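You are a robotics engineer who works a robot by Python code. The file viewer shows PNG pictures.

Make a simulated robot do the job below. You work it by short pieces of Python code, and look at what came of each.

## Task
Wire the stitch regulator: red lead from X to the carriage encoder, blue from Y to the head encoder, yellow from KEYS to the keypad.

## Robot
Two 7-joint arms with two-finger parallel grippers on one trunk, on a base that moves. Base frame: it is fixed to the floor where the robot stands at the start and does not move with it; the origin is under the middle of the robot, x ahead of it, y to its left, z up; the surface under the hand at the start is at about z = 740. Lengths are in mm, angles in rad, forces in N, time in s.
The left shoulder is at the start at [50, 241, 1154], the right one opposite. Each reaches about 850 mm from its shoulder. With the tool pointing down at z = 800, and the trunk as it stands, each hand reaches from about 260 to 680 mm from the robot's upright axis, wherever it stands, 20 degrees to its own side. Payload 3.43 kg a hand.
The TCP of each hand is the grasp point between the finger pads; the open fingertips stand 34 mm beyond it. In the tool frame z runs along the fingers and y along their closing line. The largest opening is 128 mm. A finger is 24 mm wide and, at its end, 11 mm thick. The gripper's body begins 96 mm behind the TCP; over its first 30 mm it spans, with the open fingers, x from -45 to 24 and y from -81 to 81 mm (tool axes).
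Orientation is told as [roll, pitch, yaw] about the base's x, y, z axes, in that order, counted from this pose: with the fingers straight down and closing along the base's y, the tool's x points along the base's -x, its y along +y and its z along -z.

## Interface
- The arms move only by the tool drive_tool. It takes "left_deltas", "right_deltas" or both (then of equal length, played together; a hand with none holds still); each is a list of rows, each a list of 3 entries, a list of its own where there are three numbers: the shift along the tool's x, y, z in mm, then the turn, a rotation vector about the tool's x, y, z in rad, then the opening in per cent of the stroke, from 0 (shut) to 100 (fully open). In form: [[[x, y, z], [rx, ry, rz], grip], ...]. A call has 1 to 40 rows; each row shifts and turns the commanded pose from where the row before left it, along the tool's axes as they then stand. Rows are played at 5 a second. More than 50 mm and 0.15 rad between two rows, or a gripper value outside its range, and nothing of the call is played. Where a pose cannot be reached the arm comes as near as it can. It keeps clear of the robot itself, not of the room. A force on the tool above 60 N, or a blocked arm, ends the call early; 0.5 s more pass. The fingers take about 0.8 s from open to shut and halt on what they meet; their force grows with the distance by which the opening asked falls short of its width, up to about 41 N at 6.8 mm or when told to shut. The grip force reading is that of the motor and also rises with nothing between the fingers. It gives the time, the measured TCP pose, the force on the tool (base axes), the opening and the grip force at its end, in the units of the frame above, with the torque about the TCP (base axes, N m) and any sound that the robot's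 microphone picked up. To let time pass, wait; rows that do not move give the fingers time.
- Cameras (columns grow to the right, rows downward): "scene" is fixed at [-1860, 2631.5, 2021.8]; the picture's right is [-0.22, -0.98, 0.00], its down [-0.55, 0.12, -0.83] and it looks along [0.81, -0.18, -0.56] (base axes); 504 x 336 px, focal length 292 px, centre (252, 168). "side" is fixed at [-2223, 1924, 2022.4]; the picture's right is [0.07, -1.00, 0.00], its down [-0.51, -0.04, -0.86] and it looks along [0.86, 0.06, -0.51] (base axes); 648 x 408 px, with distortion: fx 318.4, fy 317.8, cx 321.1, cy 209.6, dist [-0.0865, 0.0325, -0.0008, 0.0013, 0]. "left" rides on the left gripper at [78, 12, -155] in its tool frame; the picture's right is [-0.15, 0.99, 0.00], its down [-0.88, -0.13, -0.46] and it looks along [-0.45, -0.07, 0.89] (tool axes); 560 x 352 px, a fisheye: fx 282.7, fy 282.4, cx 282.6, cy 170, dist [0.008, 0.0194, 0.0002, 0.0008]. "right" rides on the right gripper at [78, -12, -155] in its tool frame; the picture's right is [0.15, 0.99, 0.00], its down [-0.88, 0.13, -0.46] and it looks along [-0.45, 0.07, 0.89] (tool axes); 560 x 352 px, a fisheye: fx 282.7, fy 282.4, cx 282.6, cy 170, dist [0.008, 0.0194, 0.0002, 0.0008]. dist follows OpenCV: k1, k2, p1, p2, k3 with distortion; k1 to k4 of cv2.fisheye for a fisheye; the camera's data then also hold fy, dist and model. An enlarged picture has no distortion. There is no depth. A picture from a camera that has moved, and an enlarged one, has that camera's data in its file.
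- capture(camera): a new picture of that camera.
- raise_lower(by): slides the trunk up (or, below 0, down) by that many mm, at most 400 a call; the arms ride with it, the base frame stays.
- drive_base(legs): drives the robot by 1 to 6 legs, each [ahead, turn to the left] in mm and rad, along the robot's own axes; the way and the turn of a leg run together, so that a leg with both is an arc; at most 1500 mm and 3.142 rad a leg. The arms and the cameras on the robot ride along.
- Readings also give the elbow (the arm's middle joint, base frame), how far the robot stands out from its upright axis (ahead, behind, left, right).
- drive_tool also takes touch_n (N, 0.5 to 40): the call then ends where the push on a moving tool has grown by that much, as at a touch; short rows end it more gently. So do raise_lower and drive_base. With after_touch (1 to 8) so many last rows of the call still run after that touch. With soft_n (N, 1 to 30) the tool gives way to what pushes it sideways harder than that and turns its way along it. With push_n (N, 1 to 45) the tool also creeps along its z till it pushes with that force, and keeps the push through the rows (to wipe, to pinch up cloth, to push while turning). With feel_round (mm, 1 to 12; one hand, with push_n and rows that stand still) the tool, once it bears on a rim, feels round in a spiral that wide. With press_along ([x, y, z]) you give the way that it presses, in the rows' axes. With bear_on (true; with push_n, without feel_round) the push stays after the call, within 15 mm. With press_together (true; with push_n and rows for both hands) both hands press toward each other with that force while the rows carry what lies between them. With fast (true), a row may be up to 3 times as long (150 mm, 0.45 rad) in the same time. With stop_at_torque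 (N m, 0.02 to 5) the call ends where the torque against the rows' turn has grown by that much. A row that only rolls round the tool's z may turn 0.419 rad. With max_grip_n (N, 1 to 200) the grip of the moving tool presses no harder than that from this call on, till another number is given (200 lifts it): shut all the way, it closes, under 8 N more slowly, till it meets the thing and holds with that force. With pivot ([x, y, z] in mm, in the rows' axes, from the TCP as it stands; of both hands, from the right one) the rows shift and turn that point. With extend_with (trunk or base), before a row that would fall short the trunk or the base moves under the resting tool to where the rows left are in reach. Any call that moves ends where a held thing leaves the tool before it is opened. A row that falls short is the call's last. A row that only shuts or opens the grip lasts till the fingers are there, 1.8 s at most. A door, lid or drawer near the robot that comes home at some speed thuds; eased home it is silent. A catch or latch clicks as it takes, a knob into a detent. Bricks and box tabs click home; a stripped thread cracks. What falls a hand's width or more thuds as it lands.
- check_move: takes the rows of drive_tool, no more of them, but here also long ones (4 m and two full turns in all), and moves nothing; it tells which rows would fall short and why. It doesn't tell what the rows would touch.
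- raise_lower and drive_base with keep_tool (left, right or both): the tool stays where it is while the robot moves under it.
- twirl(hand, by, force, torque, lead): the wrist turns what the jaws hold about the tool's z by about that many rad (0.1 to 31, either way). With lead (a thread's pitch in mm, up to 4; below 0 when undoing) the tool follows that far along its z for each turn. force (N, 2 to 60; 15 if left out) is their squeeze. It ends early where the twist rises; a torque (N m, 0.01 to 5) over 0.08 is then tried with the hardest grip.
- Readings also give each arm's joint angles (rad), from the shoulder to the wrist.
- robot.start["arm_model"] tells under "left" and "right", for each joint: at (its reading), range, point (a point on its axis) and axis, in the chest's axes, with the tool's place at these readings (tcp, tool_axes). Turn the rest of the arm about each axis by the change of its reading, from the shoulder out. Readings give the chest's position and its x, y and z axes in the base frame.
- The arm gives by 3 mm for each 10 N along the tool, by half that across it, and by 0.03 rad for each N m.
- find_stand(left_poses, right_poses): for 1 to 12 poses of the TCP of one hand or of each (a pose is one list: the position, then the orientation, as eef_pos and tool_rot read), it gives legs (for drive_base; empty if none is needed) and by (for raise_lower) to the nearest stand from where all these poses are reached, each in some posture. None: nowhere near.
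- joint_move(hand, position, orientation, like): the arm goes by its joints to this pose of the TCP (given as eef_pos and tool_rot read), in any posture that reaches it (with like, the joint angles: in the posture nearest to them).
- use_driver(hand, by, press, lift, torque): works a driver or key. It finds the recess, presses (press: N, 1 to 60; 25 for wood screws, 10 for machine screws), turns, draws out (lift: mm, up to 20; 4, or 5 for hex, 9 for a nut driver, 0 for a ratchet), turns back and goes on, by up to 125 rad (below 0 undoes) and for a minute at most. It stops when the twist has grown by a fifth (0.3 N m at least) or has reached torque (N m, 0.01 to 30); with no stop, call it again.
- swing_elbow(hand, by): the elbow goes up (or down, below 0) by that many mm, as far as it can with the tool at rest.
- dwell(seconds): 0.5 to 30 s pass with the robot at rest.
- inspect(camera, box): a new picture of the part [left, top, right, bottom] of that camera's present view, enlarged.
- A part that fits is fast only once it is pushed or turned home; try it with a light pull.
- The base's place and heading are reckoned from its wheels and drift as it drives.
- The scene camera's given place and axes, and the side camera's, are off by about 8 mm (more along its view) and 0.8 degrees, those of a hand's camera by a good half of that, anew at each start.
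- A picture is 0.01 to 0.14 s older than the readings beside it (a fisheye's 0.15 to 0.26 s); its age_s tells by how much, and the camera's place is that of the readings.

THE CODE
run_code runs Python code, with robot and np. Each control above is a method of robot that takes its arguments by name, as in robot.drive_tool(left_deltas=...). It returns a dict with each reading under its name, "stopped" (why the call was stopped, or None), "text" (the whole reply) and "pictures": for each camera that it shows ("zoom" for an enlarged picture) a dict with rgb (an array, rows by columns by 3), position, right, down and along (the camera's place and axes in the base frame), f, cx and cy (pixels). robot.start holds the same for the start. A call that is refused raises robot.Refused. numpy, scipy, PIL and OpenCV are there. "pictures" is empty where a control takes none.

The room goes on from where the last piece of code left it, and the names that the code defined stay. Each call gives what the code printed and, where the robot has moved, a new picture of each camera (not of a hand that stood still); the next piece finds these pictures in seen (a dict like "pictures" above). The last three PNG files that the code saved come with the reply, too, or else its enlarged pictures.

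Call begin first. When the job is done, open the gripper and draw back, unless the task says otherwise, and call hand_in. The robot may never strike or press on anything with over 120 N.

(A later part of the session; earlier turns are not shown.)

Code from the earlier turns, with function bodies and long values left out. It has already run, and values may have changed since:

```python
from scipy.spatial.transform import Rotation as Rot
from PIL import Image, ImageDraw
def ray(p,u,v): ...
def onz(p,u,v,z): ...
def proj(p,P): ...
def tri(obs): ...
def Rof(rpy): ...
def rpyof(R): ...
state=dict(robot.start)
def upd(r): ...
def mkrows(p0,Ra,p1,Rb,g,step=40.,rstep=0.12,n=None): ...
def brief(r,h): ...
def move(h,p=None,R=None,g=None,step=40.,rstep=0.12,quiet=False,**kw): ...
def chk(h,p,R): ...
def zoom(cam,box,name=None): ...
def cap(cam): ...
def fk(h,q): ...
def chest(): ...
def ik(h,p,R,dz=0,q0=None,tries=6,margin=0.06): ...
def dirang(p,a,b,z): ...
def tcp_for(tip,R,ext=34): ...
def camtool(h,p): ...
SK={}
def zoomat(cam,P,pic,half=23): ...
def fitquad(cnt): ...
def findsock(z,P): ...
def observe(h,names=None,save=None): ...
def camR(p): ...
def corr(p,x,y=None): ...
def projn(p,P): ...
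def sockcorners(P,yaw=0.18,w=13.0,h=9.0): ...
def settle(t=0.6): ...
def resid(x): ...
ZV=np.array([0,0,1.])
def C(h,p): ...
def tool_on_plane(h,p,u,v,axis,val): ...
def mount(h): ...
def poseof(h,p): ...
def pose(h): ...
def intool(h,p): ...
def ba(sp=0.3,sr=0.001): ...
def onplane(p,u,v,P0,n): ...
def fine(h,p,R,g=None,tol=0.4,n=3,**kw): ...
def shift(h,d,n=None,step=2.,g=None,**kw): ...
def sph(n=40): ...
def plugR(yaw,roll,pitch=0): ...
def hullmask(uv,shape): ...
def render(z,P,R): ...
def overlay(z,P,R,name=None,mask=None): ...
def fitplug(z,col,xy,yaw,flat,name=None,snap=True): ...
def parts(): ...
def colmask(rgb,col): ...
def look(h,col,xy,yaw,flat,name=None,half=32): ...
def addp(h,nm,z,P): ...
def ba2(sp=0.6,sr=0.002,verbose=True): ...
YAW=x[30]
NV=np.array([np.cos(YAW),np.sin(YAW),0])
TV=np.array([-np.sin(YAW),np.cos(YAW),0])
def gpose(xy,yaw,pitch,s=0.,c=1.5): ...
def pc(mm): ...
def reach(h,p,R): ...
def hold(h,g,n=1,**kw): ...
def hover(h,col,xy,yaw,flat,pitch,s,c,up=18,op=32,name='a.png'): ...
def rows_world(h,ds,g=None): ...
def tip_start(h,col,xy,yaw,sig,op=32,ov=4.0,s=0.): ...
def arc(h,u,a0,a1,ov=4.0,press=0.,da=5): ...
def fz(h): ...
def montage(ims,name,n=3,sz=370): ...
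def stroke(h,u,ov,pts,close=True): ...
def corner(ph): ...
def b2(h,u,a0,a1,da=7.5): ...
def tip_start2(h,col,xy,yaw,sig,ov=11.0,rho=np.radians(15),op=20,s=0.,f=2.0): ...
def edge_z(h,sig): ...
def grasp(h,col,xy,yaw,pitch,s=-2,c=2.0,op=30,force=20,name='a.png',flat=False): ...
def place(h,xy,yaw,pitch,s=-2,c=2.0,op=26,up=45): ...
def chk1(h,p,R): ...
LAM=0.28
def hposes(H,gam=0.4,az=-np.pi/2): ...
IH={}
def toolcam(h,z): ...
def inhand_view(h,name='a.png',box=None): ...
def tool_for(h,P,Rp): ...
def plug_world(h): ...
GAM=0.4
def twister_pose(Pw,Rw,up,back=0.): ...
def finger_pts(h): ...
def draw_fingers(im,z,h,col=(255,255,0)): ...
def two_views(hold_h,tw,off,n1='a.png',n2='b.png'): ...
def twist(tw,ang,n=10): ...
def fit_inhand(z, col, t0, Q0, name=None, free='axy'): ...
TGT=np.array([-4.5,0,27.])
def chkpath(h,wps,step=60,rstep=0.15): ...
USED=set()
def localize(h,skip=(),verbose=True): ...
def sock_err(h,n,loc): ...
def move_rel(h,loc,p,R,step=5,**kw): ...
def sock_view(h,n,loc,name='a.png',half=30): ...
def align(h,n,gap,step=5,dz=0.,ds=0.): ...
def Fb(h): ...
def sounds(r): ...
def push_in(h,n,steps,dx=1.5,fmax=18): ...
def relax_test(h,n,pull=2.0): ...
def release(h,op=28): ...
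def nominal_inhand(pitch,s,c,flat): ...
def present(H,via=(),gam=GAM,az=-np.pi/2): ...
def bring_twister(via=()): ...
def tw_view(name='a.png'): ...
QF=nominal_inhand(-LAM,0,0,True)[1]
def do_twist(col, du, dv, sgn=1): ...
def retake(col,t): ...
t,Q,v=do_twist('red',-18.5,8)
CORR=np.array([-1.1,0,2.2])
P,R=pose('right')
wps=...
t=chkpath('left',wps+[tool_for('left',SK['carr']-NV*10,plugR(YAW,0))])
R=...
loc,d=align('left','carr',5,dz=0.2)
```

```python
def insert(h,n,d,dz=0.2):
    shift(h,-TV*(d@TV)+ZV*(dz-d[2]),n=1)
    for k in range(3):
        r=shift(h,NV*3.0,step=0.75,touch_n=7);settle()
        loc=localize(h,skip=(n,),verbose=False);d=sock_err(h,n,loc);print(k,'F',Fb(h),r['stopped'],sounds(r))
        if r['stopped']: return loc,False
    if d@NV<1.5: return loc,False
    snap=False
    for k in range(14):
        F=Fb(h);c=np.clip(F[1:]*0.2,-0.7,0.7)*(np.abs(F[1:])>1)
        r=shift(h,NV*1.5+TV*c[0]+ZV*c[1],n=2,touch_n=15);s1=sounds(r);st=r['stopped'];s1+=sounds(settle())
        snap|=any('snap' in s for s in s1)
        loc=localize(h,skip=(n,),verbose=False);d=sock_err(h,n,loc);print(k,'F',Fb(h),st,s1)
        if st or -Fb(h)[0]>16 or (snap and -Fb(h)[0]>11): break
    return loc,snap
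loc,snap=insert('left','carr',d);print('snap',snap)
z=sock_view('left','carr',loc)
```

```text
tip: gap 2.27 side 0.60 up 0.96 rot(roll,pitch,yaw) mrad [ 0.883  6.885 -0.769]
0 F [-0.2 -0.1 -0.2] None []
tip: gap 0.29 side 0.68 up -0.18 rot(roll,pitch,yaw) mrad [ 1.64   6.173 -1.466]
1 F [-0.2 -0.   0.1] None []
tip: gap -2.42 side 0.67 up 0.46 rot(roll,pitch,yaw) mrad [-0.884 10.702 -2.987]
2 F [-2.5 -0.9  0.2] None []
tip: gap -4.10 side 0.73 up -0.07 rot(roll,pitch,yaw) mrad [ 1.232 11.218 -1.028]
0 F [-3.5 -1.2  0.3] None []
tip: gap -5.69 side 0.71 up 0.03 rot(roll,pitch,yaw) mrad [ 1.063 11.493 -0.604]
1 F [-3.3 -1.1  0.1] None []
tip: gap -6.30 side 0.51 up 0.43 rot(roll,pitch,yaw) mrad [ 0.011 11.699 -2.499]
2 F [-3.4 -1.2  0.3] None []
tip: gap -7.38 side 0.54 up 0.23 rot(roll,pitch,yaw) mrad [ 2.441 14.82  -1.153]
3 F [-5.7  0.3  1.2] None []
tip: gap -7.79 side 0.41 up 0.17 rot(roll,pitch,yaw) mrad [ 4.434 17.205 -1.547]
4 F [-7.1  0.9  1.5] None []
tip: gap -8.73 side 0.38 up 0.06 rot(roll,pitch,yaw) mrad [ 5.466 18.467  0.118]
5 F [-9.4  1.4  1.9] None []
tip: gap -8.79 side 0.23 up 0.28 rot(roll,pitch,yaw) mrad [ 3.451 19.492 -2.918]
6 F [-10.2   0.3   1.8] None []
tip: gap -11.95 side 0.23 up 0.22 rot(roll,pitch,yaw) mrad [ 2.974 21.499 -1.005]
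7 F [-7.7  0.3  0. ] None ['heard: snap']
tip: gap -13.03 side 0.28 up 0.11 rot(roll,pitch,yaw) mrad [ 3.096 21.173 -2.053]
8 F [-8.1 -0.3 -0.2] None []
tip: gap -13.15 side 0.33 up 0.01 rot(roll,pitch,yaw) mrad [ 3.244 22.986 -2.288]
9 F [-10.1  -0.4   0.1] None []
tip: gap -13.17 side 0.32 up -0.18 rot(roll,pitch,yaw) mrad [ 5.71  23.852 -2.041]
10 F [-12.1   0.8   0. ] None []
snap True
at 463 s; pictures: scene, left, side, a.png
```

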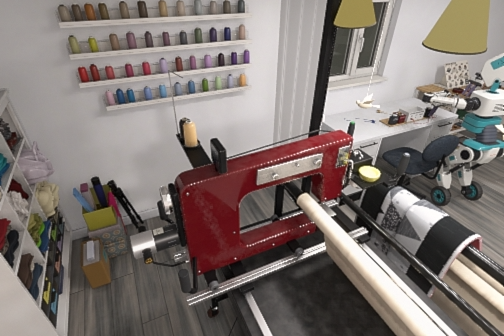

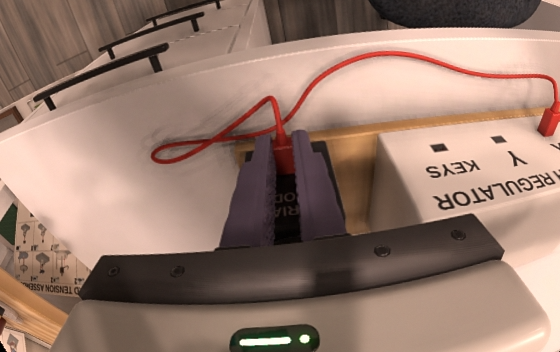

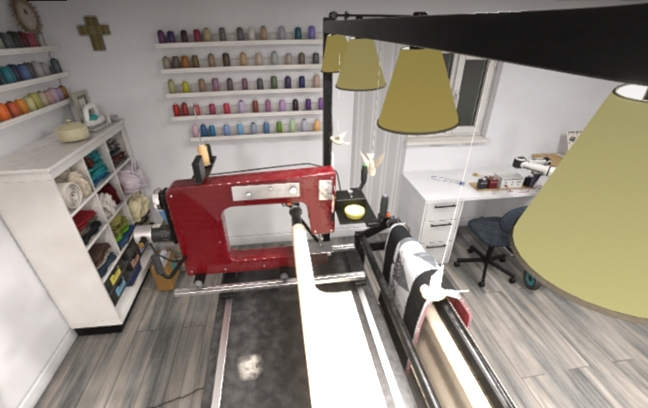

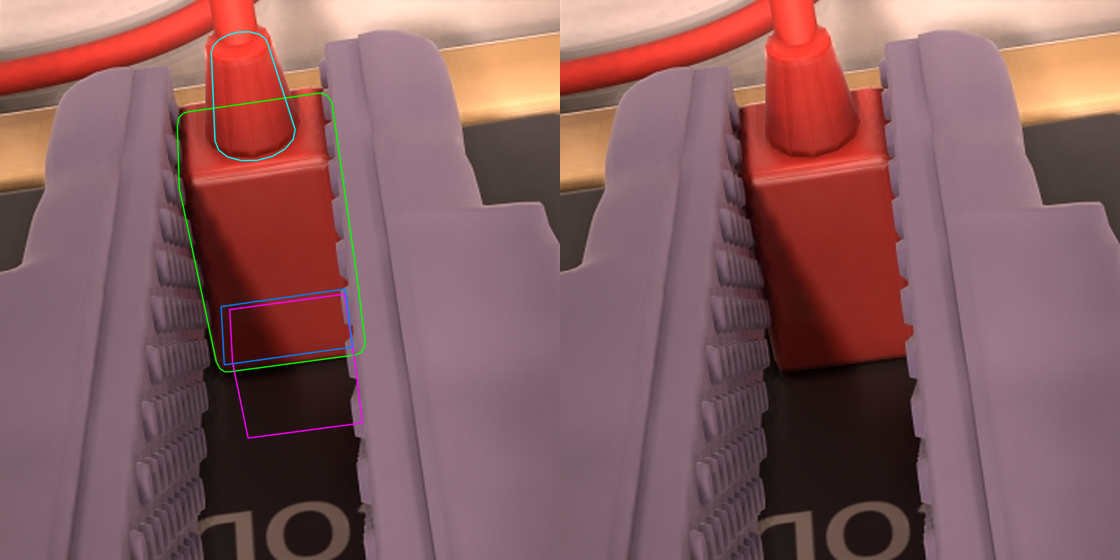

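```python
def seated_view(h,n,name):
    loc=localize(h);keep=IH[h]
    IH[h]=(loc[1].T@(SK[n]-NV*12.5-loc[0]),loc[1].T@plugR(YAW,0))
    z=sock_view(h,n,loc,name);IH[h]=keep
relax_test('left','carr')
release('left');USED.add('carr')
seated_view('left','carr','a.png')
```

```text
F [-8.1 -0.8 -0.4] []
F [-6.3 -0.5  0.1] []
F [-4.7 -1.  -0.1] []
F [-2.3 -0.3  0.1] []
F [1.  1.9 0.3] []
F [ 2.3 -0.2 -0.1] []
tip: gap -13.19 side 0.34 up 0.13 rot(roll,pitch,yaw) mrad [ 1.074 11.171 -0.32 ]
F [ 0.3 -0.5 -1.9]
tip: gap -13.33 side 0.41 up -0.04 rot(roll,pitch,yaw) mrad [ 1.831 16.36   0.189]
None
loc ['KEYS', 'Y'] res [0.4 1. ] dP [ 0.956  0.194 -0.134] drot [-1.701 -0.1   -0.264]
at 476 s; pictures: scene, left, side, a.png
```

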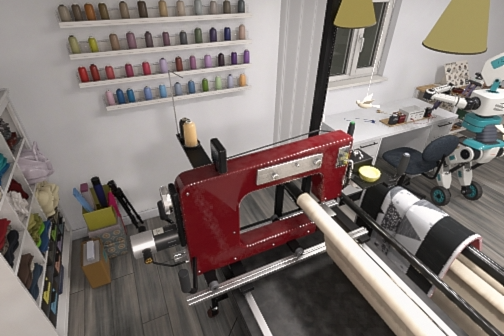

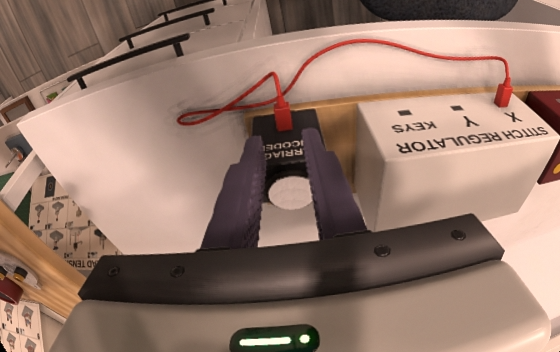

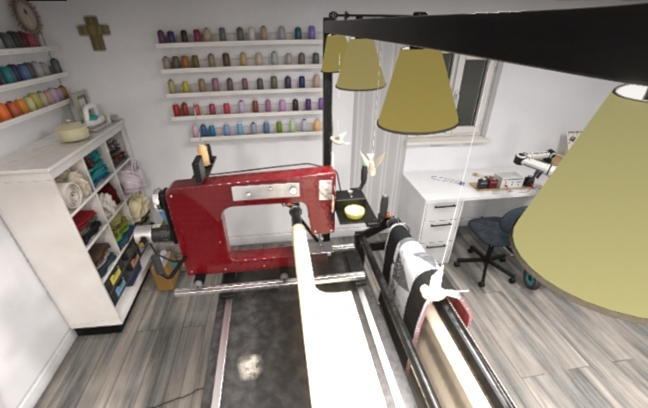

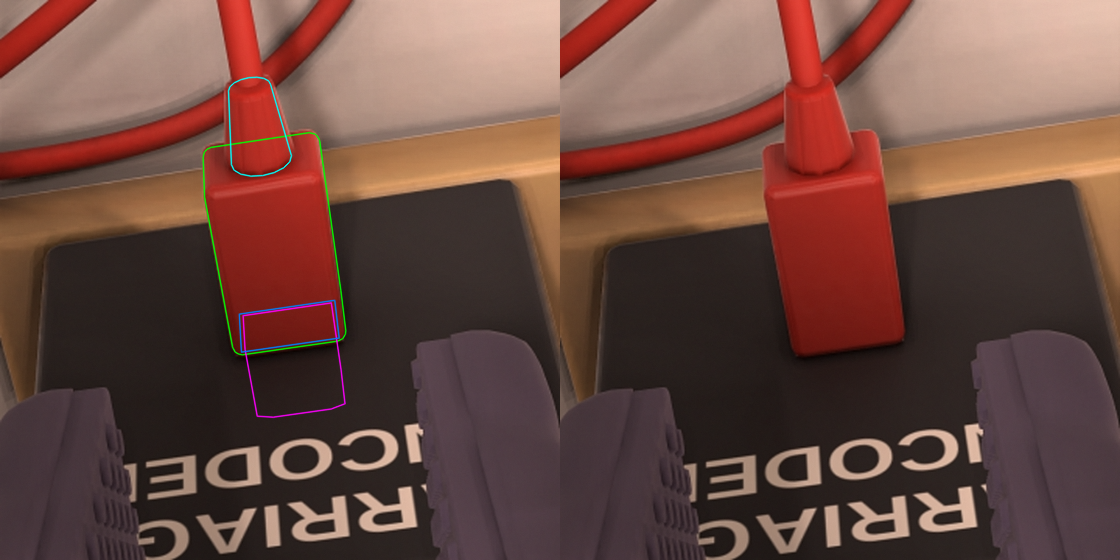

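```python
r=move('left',[370,260,950],Rof([0,-0.1,0.1]))
r=move('left',[350,560,960],Rof([0,0.1,-0.7]))
r=upd(robot.drive_base(legs=[[88,0]]));print(r['text']);settle()
p,R=gpose([472,805],-2.0,0.35,-6,2)
print(chkpath('left',[([440,720,930],Rof([0,0.35,-1.6])),(p+[0,0,60],R),(p,R)]))
for Hh in([420,420,940],[450,420,950],[470,400,950]):
    Pw=np.array(Hh,float);Rw=plugR(-np.pi/2,np.pi/2,-GAM)
    pt,Rt=twister_pose(Pw,Rw,ZV,0)
    print(Hh,chkpath('right',[([520,0,1020],Rt),(pt+Rw[:,0]*80,Rt),(pt,Rt),(pt,Rt@Rot.from_rotvec([0,0,np.pi/2]).as_matrix())]))
```

```text
left t 477.5 pos [371.0, 258.2, 949.2] rot [-0.005, -0.101, 0.096] F [0.0, -0.5, 0.4] w 28.6 gf 0.1 STOP: None
left t 480.1 pos [348.2, 558.6, 960.2] rot [0.002, 0.105, -0.694] F [-0.5, 0.3, -0.2] w 28.6 gf 0.1 STOP: None
clock: 481.4
left_eef_pos: [438.2, 559.2, 960.5]
left_tool_rot: [0.002, 0.105, -0.696]
left_wrist_force: [0.3, 0.7, -0.6]
left_moment: [0.02, 0.06, 0.03]
left_gripper_width: 28.6
left_grasp_force: 0.0
left_joint angles: [2.316, 1.485, -1.957, 1.583, 1.571, -2.012, -0.625]
left_elbow: [174.7, 549.0, 1087.5]
right_eef_pos: [527.0, -169.1, 1000.6]
right_tool_rot: [-0.005, 0.501, -1.576]
right_wrist_force: [0.9, -0.5, 0.5]
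right_moment: [-0.03, 0.0, -0.01]
right_gripper_width: 40.2
right_grasp_force: 0.0
right_joint angles: [1.981, 0.967, -1.648, 1.768, -0.948, 1.408, -0.737]
right_elbow: [316.2, -485.0, 1140.8]
trunk travel left (down, up): [-235.0, 166.0]
robot x, y, heading: [87.6, 3.3, -0.004]
stands out: [505.0, 280.0, 626.0, 549.0]
chest position: [87.4, 0.2, 1062.6]
chest axes: [[1.0, 0.0004, -0.0003], [-0.0004, 1.0, 0.0], [0.0003, 0.0, 1.0]]
stops so far: 1
every row is in reach
[420, 420, 940] every row is in reach
[450, 420, 950] every row is in reach
[470, 400, 950] every row is in reach
at 482 s; pictures: scene, right, left, side
```

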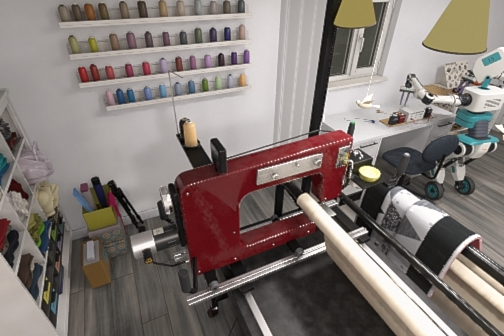

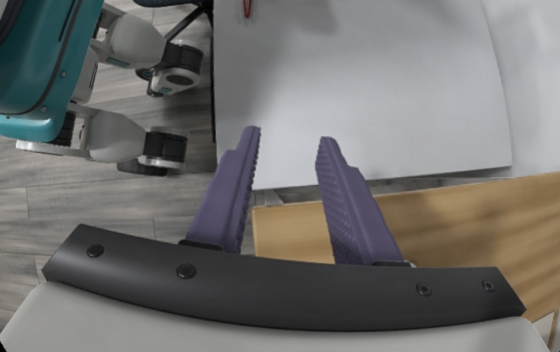

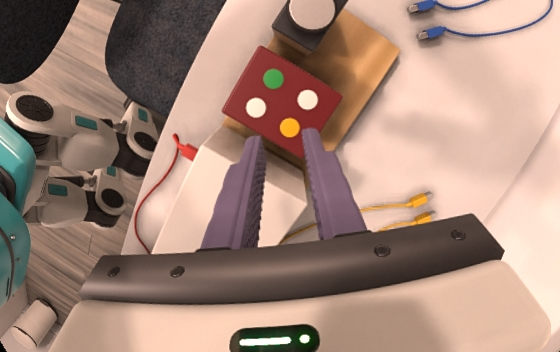

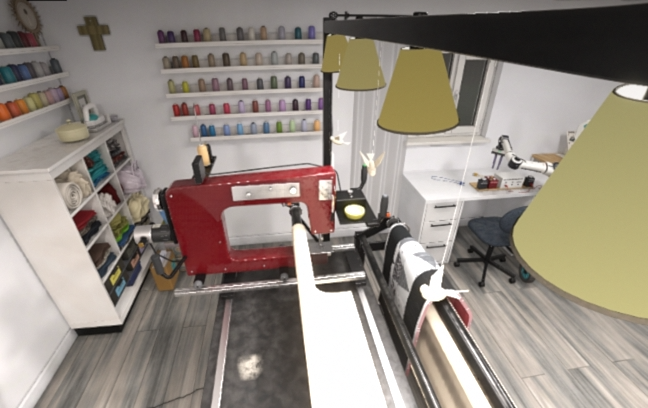

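```python
r=move('left',[440,720,930],Rof([0,0.35,-1.6]),g=pc(34))
r=move('left',p+[0,0,50],R);settle()
o=look('left','blue',[472,805],-2.0,False,'a.png',half=45)
print(state['left_joint angles'],state['left_elbow'])
```

```text
left t 484.1 pos [440.2, 722.3, 928.2] rot [-0.004, 0.351, -1.605] F [-0.1, 0.7, -0.2] w 34.1 gf 0.0 STOP: None
left t 486.0 pos [466.0, 799.5, 827.8] rot [0.003, 0.35, -1.996] F [0.2, 0.5, 0.6] w 34.1 gf 0.0 STOP: None
plug [472.869 807.266 747.5  ] yaw -2.010 upright fill 0.983 score 16928
[1.927, 1.454, -2.037, 0.895, 1.477, -1.216, -2.525] [194.0, 547.9, 1065.5]
at 487 s; pictures: scene, left, side, a.png
```

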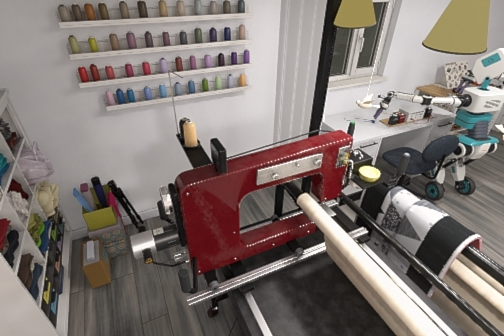

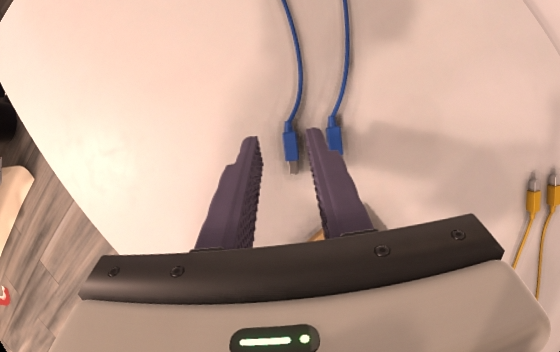

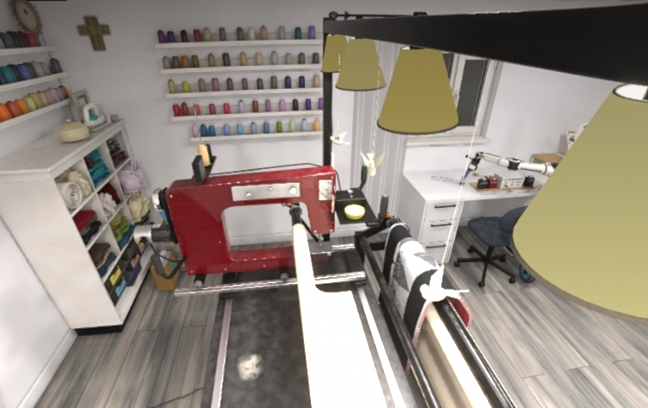

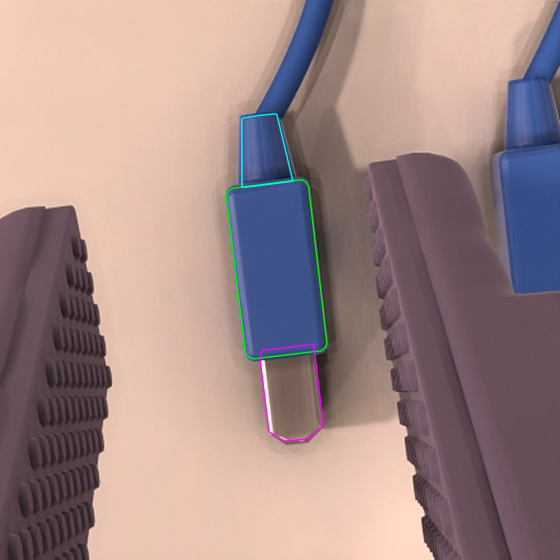

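```python
PB=0.3
o=grasp('left','blue',o[0],o[1],PB,s=-6,c=2.0,force=25)
IH['left']=nominal_inhand(PB,-6,2.0,False)
shift('left',[0,0,35],step=10);settle()
z=inhand_view('left','b.png')
for Hh in([360,420,940],[380,420,940],[400,420,940]):
    Pw=np.array(Hh,float);Rw=plugR(-np.pi/2,np.pi/2,-GAM)
    pt,Rt=twister_pose(Pw,Rw,ZV,0)
    print(Hh,chkpath('right',[([520,0,1020],Rt),(pt+Rw[:,0]*80,Rt),(pt,Rt),(pt,Rt@Rot.from_rotvec([0,0,np.pi/2]).as_matrix())]))
    via=[tool_for('left',[370,800,785],plugR(-1.8,np.pi/2)),tool_for('left',[295,730,790],plugR(-1.5,np.pi/2,-0.2)),tool_for('left',[305,590,830],plugR(-1.4,np.pi/2,-0.3))]
    print('  left',chkpath('left',via+[tool_for('left',Pw,Rw),(Pw-Rof([0,-GAM-LAM,-np.pi/2])@TGT,Rof([0,-GAM-LAM,-np.pi/2]))]))
```

```text
plug [475.034 807.594 747.5  ] yaw -2.017 upright fill 0.957 score 21115
left t 489.8 pos [472.8, 804.6, 778.3] rot [0.001, 0.306, -2.016] F [0.3, -1.0, -0.9] w 29.5 gf 0.1 STOP: None
left t 491.2 pos [473.0, 804.4, 778.0] rot [0.002, 0.303, -2.017] F [-0.1, 0.2, 0.2] w 11.2 gf 25.6 STOP: None
[360, 420, 940] every row is in reach
  left every row is in reach
[380, 420, 940] every row is in reach
  left every row is in reach
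[400, 420, 940] every row is in reach
  left every row is in reach
at 493 s; pictures: scene, left, side, a.png, b.png
```

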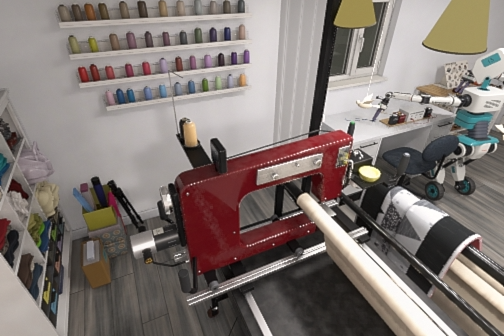

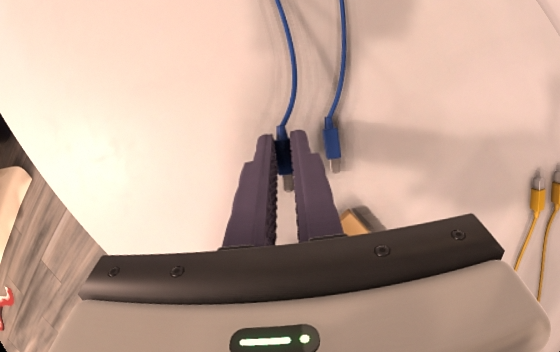

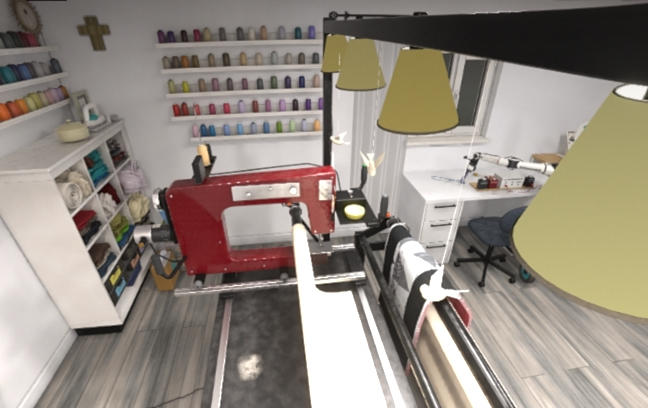

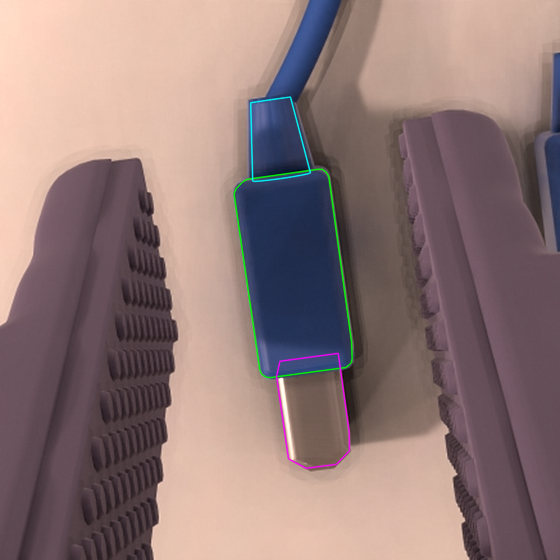

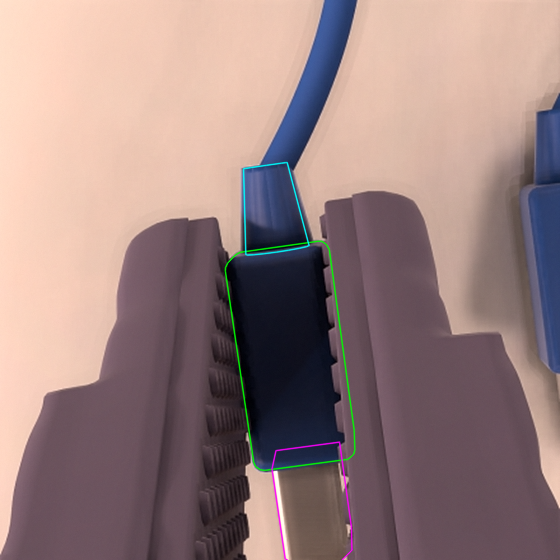

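```python
H=np.array([370,430,935.])
present(H,via=via)
zz=zoom('side',[420,155,540,215],'b.png')
Pw,Rw=plug_world('left');pt,Rt=twister_pose(Pw,Rw,ZV,0)
z=bring_twister(via=[(np.array([480,30,1020.]),Rt)])
```

```text
left t 494.7 pos [368.4, 795.9, 815.1] rot [-0.006, 0.298, -1.797] F [0.2, -1.0, -0.8] w 11.2 gf 24.7 STOP: None
left t 496.2 pos [295.7, 732.5, 817.8] rot [0.002, 0.101, -1.504] F [-0.5, -0.8, 0.0] w 11.2 gf 25.5 STOP: None
left t 498.2 pos [304.3, 597.0, 859.3] rot [-0.003, 0.001, -1.397] F [0.5, -0.5, 0.2] w 11.2 gf 25.1 STOP: None
left t 501.0 pos [369.0, 433.7, 962.6] rot [0.002, -0.095, -1.572] F [-0.1, 0.1, 0.1] w 11.1 gf 24.9 STOP: None
right t 503.9 pos [478.9, 30.9, 1019.0] rot [-0.006, 1.173, -1.575] F [-0.4, 0.9, -0.3] w 19.8 gf 0.1 STOP: None
right t 507.7 pos [367.8, 306.6, 981.6] rot [0.021, 1.177, -1.55] F [0.2, 0.5, -0.6] w 19.8 gf 0.0 STOP: None
right t 508.8 pos [369.2, 361.5, 961.3] rot [0.012, 1.17, -1.562] F [-0.1, -0.1, -0.3] w 19.8 gf 0.0 STOP: None
right t 511.3 pos [369.0, 378.5, 955.6] rot [0.014, 1.17, -1.56] F [0.4, 1.6, 0.6] w 19.8 gf 0.1 STOP: None
at 512 s; pictures: scene, right, left, side, b.png, a.png
```

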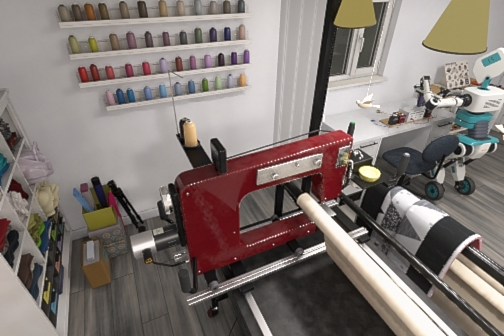

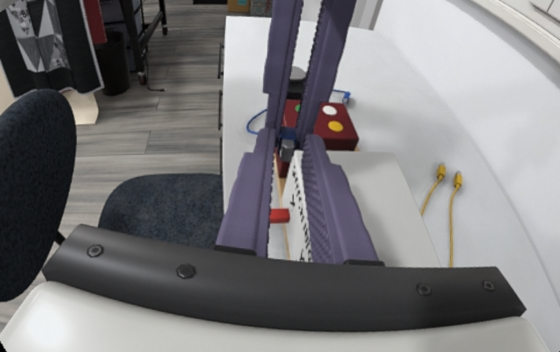

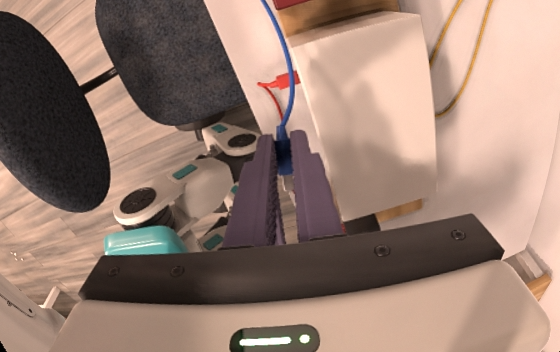

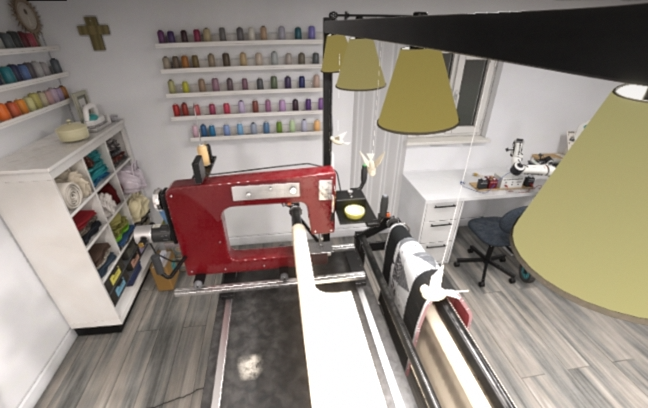

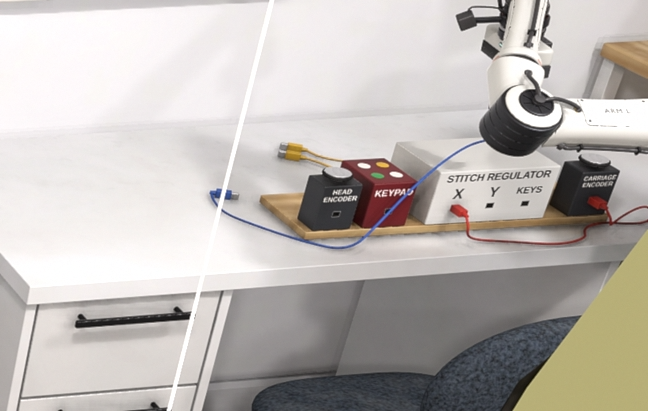

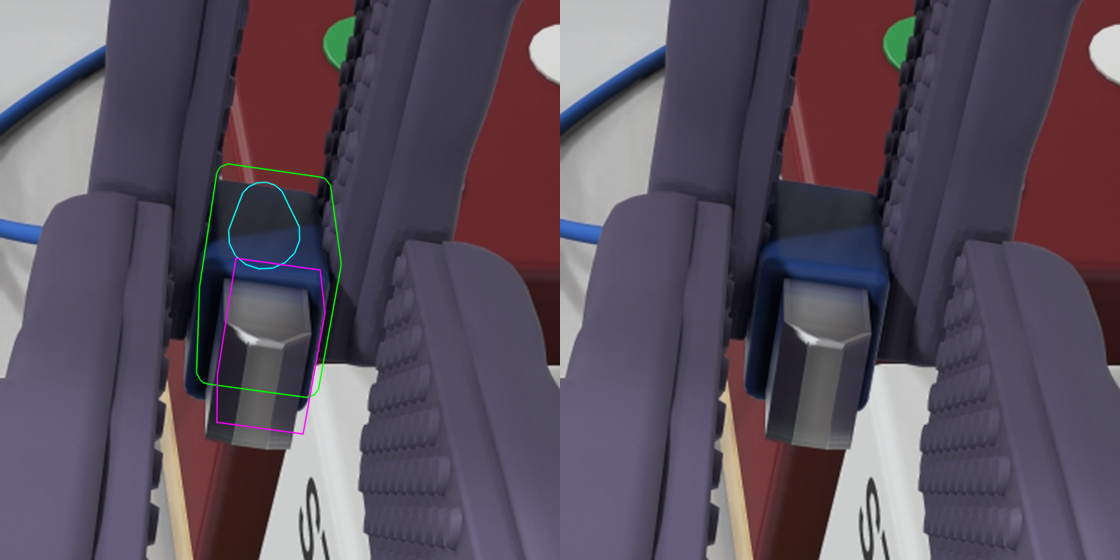

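```python
def do_twist(col,du,dv,lean,sgn=1):
    P,R=pose('right')
    r=shift('right',R[:,2]*3.0+R[:,1]*du/10.7-R[:,0]*dv/10.7,step=1,touch_n=3);print(r['stopped'])
    r=hold('right',0,n=2,max_grip_n=25);settle()
    for h in('left','right'): print(h,state[h+'_mean force'],state[h+'_gripper_width'],state[h+'_grasp_force'])
    assert 6<state['right_gripper_width']<8.5
    t=robot.check_move(right_deltas=[[[0,0,0],[0,0,sgn*np.pi/24],0]]*12)['text'];assert 'every row' in t,t
    hold('left',pc(38),n=3,max_grip_n=200);settle()
    twist('right',sgn*np.pi/2,12);settle()
    Q0=nominal_inhand(lean,0,0,True)[1]
    z=toolcam('left',zoom('left',[235,105,335,205]))
    t,Q,v=fit_inhand(z,col,IH['left'][0],Q0,'a.png')
    assert abs(v[0])<4 and abs(v[1])<5
    if abs(lean+LAM)>0.01:
        P,R=pose('left');Pw=P+R@t;R2=R@Q0@QF.T;t2=nominal_inhand(-LAM,-3,2.0,False)[0]
        assert reach('left',Pw-R2@t2,R2)
        r=move('left',Pw-R2@t2,R2,step=5,rstep=0.06,touch_n=4);assert not r['stopped'];settle()
        z=toolcam('left',zoom('left',[235,105,335,205]))
        t,Q,v=fit_inhand(z,col,t2,QF,'a2.png')
    return t,Q,v
t,Q,v=do_twist('blue',-12,18,PB)
assert abs(v[0])<4 and abs(v[1])<5
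zi,z2=retake('blue',t)
```

```text
None
left [-2.06, 0.41, 0.14] 11.1 25.5
right [2.06, -0.58, 0.16] 6.6 28.3
right t 519.8 pos [369.3, 381.2, 951.4] rot [-1.18, 0.001, -3.142] F [0.2, 0.4, 0.0] w 6.6 gf 29.1 STOP: None
in-hand shift along -1.01 side -0.76 yaw 0.002 fill 0.919
left t 522.9 pos [366.9, 452.5, 955.2] rot [0.005, -0.672, -1.577] F [-0.3, 1.6, -0.4] w 38.3 gf 0.2 STOP: None
in-hand shift along 1.58 side 0.92 yaw -0.002 fill 0.859
None
in-hand shift along 0.49 side 0.46 yaw -0.004 fill 0.858
left [0.16, 0.29, -0.17] 13.8 41.2
right [-0.55, -0.05, 0.25] 6.6 28.5
at 531 s; pictures: scene, right, left, side, a.png, b.png, c.png
```

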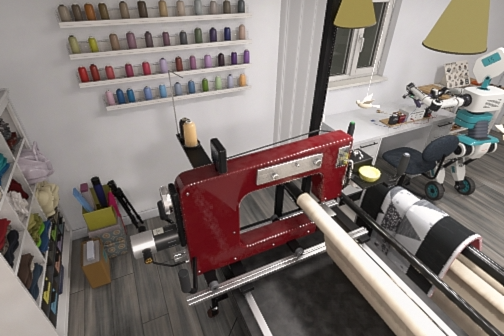

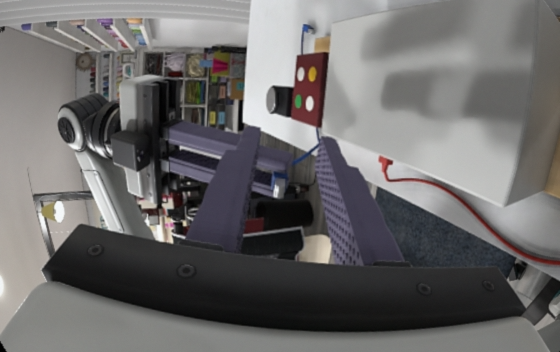

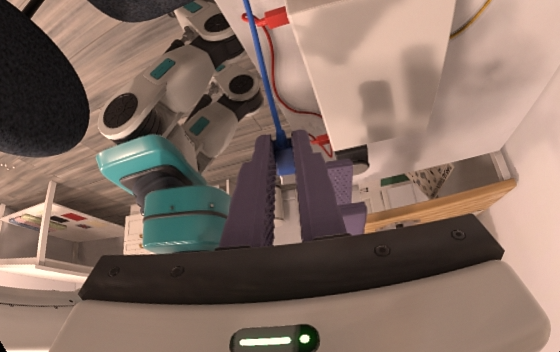

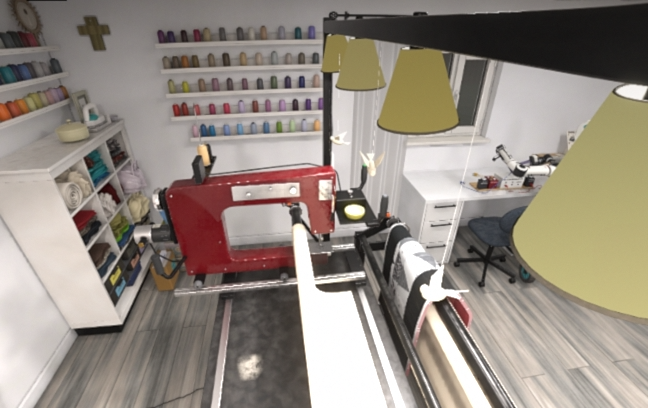

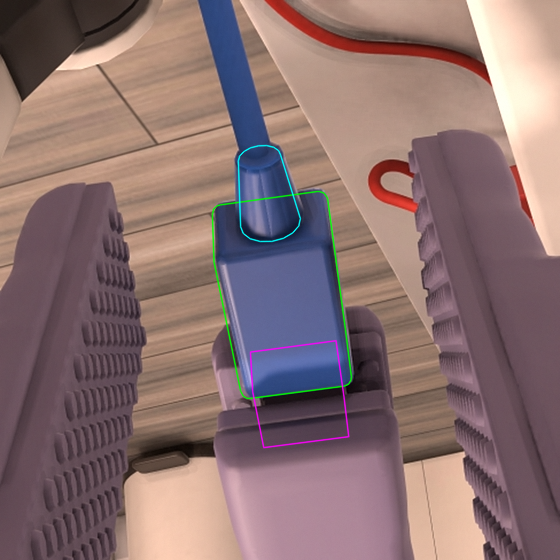

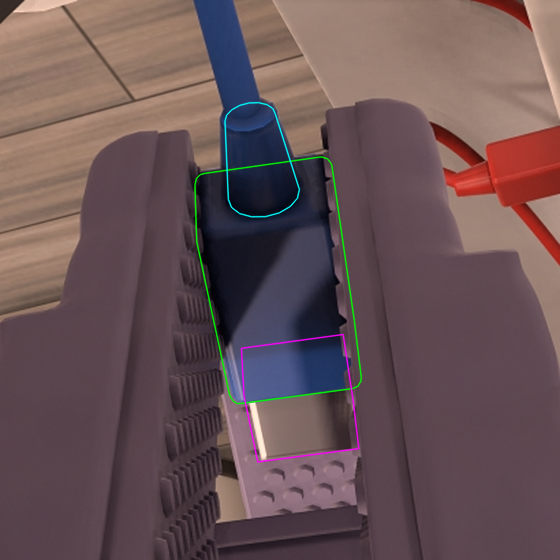

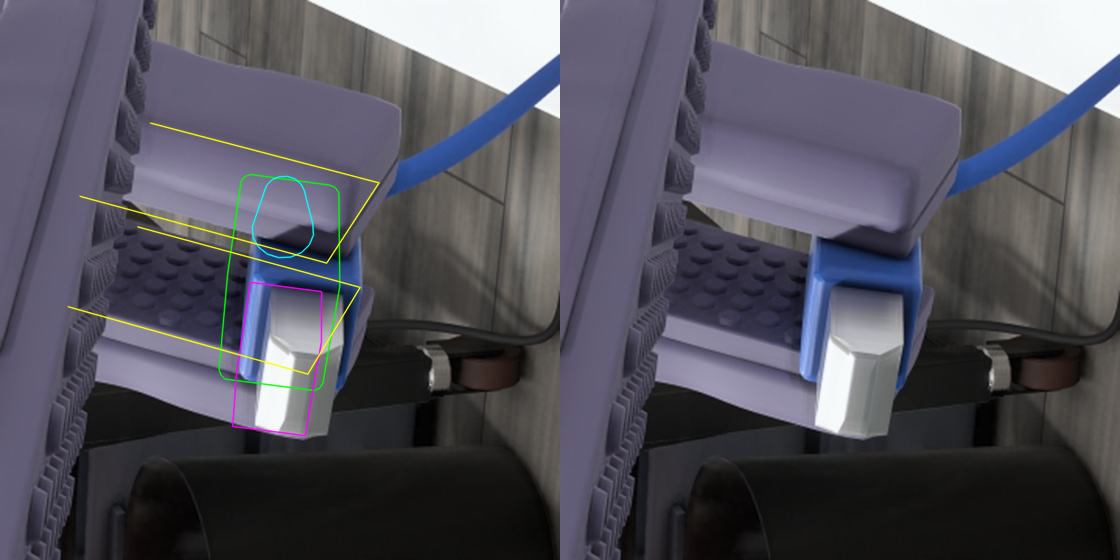

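```python
IH['left']=(IH['left'][0]+CORR,IH['left'][1])
def park_right():
    P,R=pose('right')
    r=move('right',P-R[:,2]*90+[20,0,10],R)
    r=move('right',[500,-60,1020],Rof([0,1.0,-1.57]))
park_right()
def to_socket(n,via):
    wps=list(via)+[tool_for('left',SK[n]-NV*55+[0,0,45],plugR(YAW,0))]
    t=chkpath('left',wps+[tool_for('left',SK[n]-NV*38,plugR(YAW,0)),tool_for('left',SK[n]-NV*8,plugR(YAW,0))]);print(t)
    if 'every row' not in t: return False
    for p,R in wps:
        r=move('left',p,R,step=15,rstep=0.1)
        if r['stopped']: return False
    settle();return True
ok=to_socket('Y',[tool_for('left',[355,400,900],plugR(-0.7,0))])
```

```text
right t 531.8 pos [430.5, 279.0, 1003.9] rot [-1.18, 0.004, -3.142] F [1.0, 0.4, 0.8] w 39.8 gf 0.0 STOP: None
right t 535.2 pos [500.2, -60.8, 1024.2] rot [0.001, 1.0, -1.567] F [-1.1, 0.0, 0.0] w 39.8 gf 0.0 STOP: None
left hand would fall short: row 11, 12, 13 (row 11: joint 4 at its end (1 is at the shoulder); short by 14.0 mm and 0.14 rad; the last pose is in reach with the trunk moved by 50.0 mm; with extend_with the robot looks for a place from which the rows are in reach)
at 535 s; pictures: scene, right, side
```

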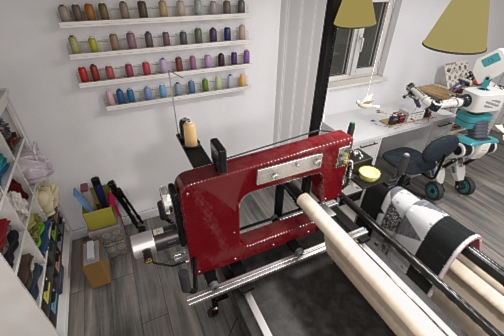

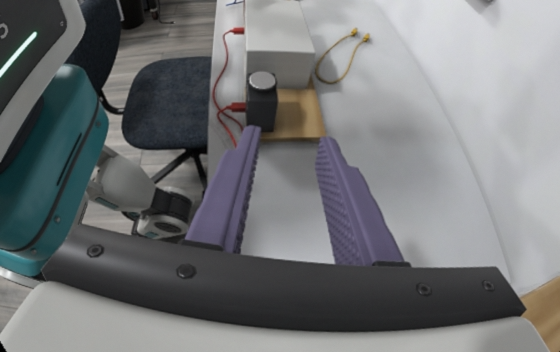

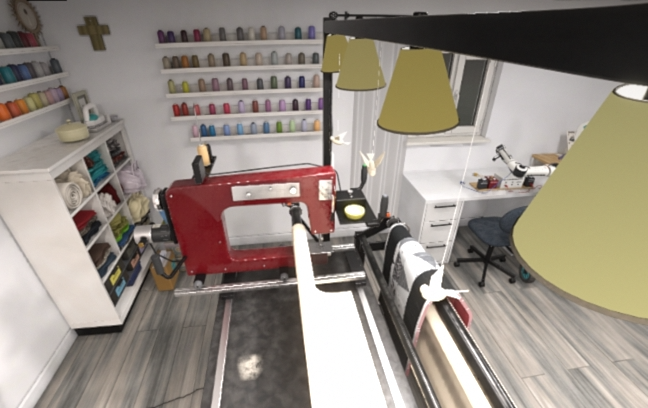

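```python
r=upd(robot.drive_base(legs=[[-85,0]],keep_tool='left'));print(r['stopped'],r['robot x, y, heading'],r['left_eef_pos'],r['left_elbow']);settle()
ok=to_socket('Y',[tool_for('left',[355,400,900],plugR(-0.7,0))])
zz=zoom('side',[420,155,540,215],'b.png')
```

```text
None [-2.1, 1.3, 0.0] [368.7, 448.0, 950.8] [78.1, 551.0, 1066.1]
every row is in reach
left t 540.6 pos [344.8, 410.2, 923.2] rot [0.008, -0.281, -0.705] F [-0.6, -0.6, -0.5] w 13.6 gf 41.2 STOP: None
left t 543.0 pos [337.6, 370.5, 858.3] rot [-0.002, -0.271, 0.181] F [0.2, 0.0, -0.6] w 13.6 gf 40.9 STOP: None
at 544 s; pictures: scene, right, left, side, b.png
```

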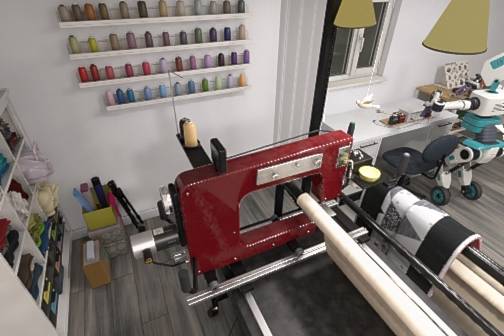

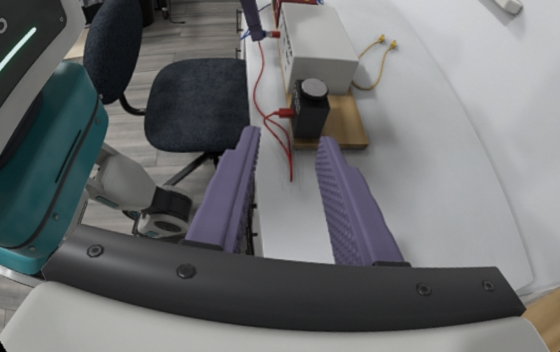

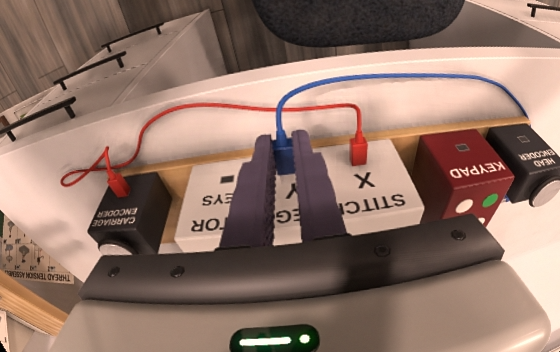

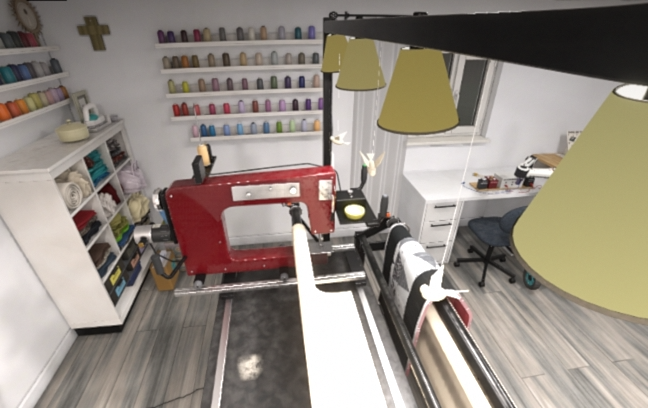

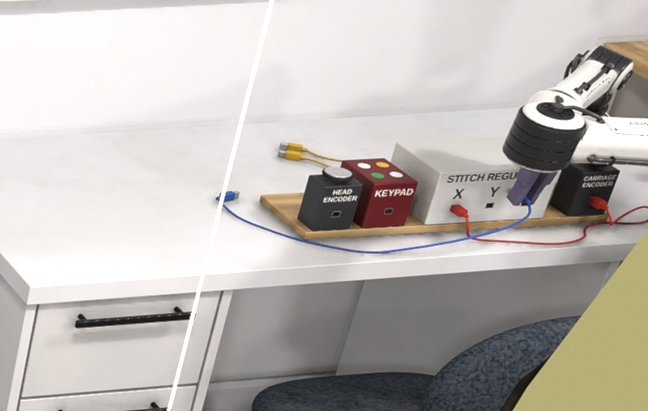

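```python
loc,d=align('left','Y',10,dz=0.2)
loc,d=align('left','Y',5,dz=0.2)
z=sock_view('left','Y',loc)
```

```text
loc ['KEYS', 'keypad', 'head'] res [0.3 1.  0.4] dP [-1.107  0.51  -0.457] drot [ 0.918 -0.046  1.523]
tip: gap 28.95 side -1.60 up 43.79 rot(roll,pitch,yaw) mrad [-0.782  6.025 -0.753]
loc ['KEYS', 'keypad'] res [0.5 0.5] dP [ 0.766  0.543 -0.365] drot [-0.678 -1.07   0.816]
tip: gap 9.91 side 0.13 up 1.32 rot(roll,pitch,yaw) mrad [-4.456 -1.663 -1.86 ]
loc ['KEYS', 'keypad'] res [0.5 0.5] dP [ 0.786  0.521 -0.383] drot [-0.518 -1.046  0.978]
tip: gap 9.90 side 0.12 up 1.30 rot(roll,pitch,yaw) mrad [-4.295 -1.668 -1.697]
loc ['KEYS', 'keypad'] res [0.9 1.2] dP [ 0.454  0.179 -0.843] drot [ 1.252 -0.689 -0.373]
tip: gap 4.44 side -0.09 up -0.14 rot(roll,pitch,yaw) mrad [ 4.603 -5.441 -0.279]
at 549 s; pictures: scene, left, side, a.png
```

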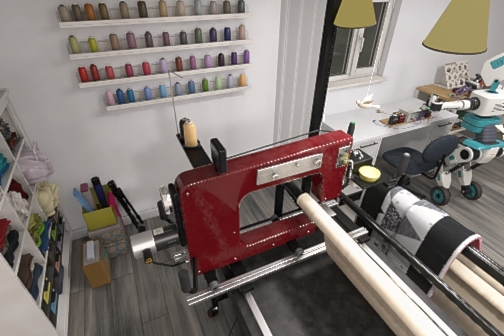

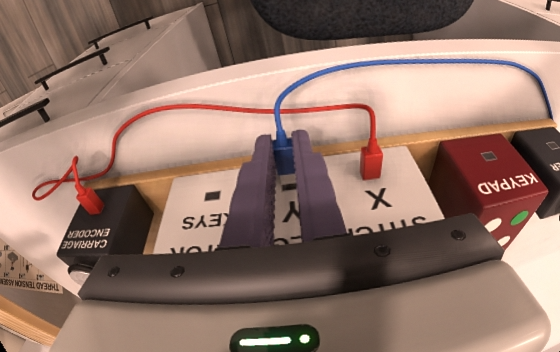

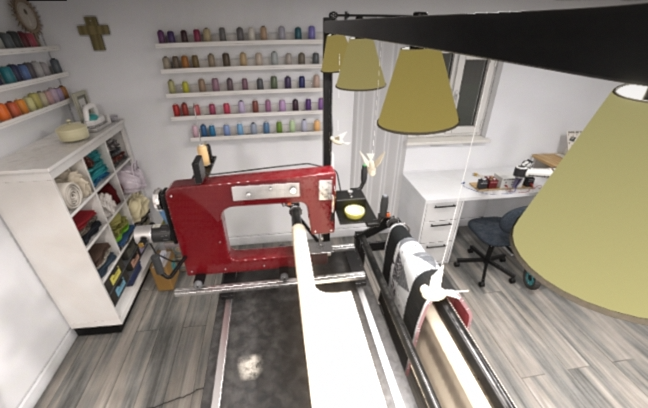

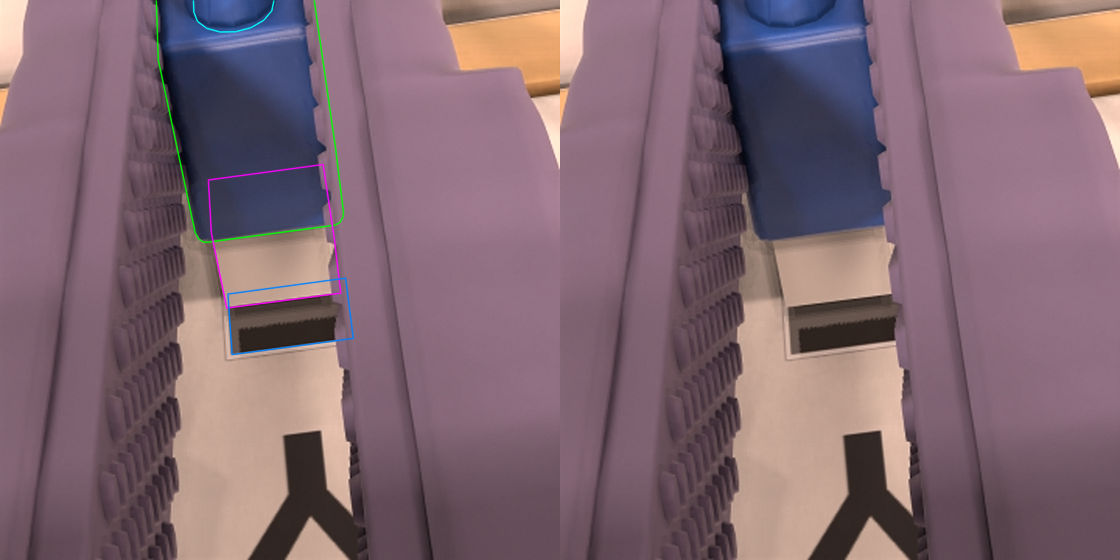

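```python
loc,snap=insert('left','Y',d);print('snap',snap)
z=sock_view('left','Y',loc,'b.png')
if snap:
    relax_test('left','Y');release('left');USED.add('Y');seated_view('left','Y','a.png')
zz=zoom('side',[420,155,540,215],'c.png')
```

```text
tip: gap 2.18 side 0.06 up -0.22 rot(roll,pitch,yaw) mrad [ 4.156 -5.622 -0.782]
0 F [-0.3  0.   0.3] None []
tip: gap -1.59 side 0.42 up 0.44 rot(roll,pitch,yaw) mrad [ 4.042 -4.191 -0.878]
1 F [-0.  -0.1  0.3] None []
tip: gap -2.31 side 0.61 up 0.49 rot(roll,pitch,yaw) mrad [ 3.163 -4.117 -2.423]
2 F [-1.9 -0.9  0. ] None []
tip: gap -3.44 side 0.56 up 0.61 rot(roll,pitch,yaw) mrad [0.254 1.153 2.759]
0 F [-3.4 -1.5  0.6] None []
tip: gap -6.25 side 0.40 up 0.42 rot(roll,pitch,yaw) mrad [2.994 1.414 6.531]
1 F [-3.  -0.4 -0. ] None []
tip: gap -6.56 side 0.49 up 0.54 rot(roll,pitch,yaw) mrad [1.789 1.551 4.637]
2 F [-4.4 -1.1  0.5] None []
tip: gap -7.09 side 0.52 up 0.63 rot(roll,pitch,yaw) mrad [1.917 2.917 4.974]
3 F [-6.1 -0.2  1. ] None []
tip: gap -7.68 side 0.41 up 0.43 rot(roll,pitch,yaw) mrad [2.325 7.808 3.854]
4 F [-7.4 -1.3  1.5] None []
tip: gap -8.49 side 0.43 up 0.58 rot(roll,pitch,yaw) mrad [2.451 9.799 4.718]
5 F [-10.1   0.4   2. ] None []
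tip: gap -10.98 side 0.21 up 0.50 rot(roll,pitch,yaw) mrad [3.883 7.079 6.73 ]
6 F [-8.   0.6  1.5] None []
tip: gap -12.44 side 0.27 up 0.54 rot(roll,pitch,yaw) mrad [ 2.179 10.779  4.542]
7 F [-7.8 -0.   0.1] None ['heard: snap']
tip: gap -12.84 side 0.24 up 0.48 rot(roll,pitch,yaw) mrad [ 4.271 11.11   7.21 ]
8 F [-10.    1.3   2.1] None []
tip: gap -12.88 side 0.21 up 0.46 rot(roll,pitch,yaw) mrad [ 4.199 16.043  5.138]
9 F [-12.7   0.5   0.7] None []
snap True
F [-10.3   0.8   0.3] []
F [-6.3  0.2 -0.3] []
F [-4.2  1.2  0.3] []
F [-0.6  0.  -0.1] []
F [ 2.5  0.7 -0.1] []
tip: gap -12.89 side 0.17 up 0.52 rot(roll,pitch,yaw) mrad [ 3.223 -0.985  6.276]
F [-0.3 -0.2  0. ]
tip: gap -12.91 side 0.15 up 0.53 rot(roll,pitch,yaw) mrad [ 3.029 -0.078  5.127]
None
loc ['KEYS', 'keypad', 'head'] res [0.3 0.6 1.1] dP [ 0.185  0.861 -0.609] drot [2.547 0.378 0.166]
at 578 s; pictures: scene, left, side, b.png, a.png, c.png
```

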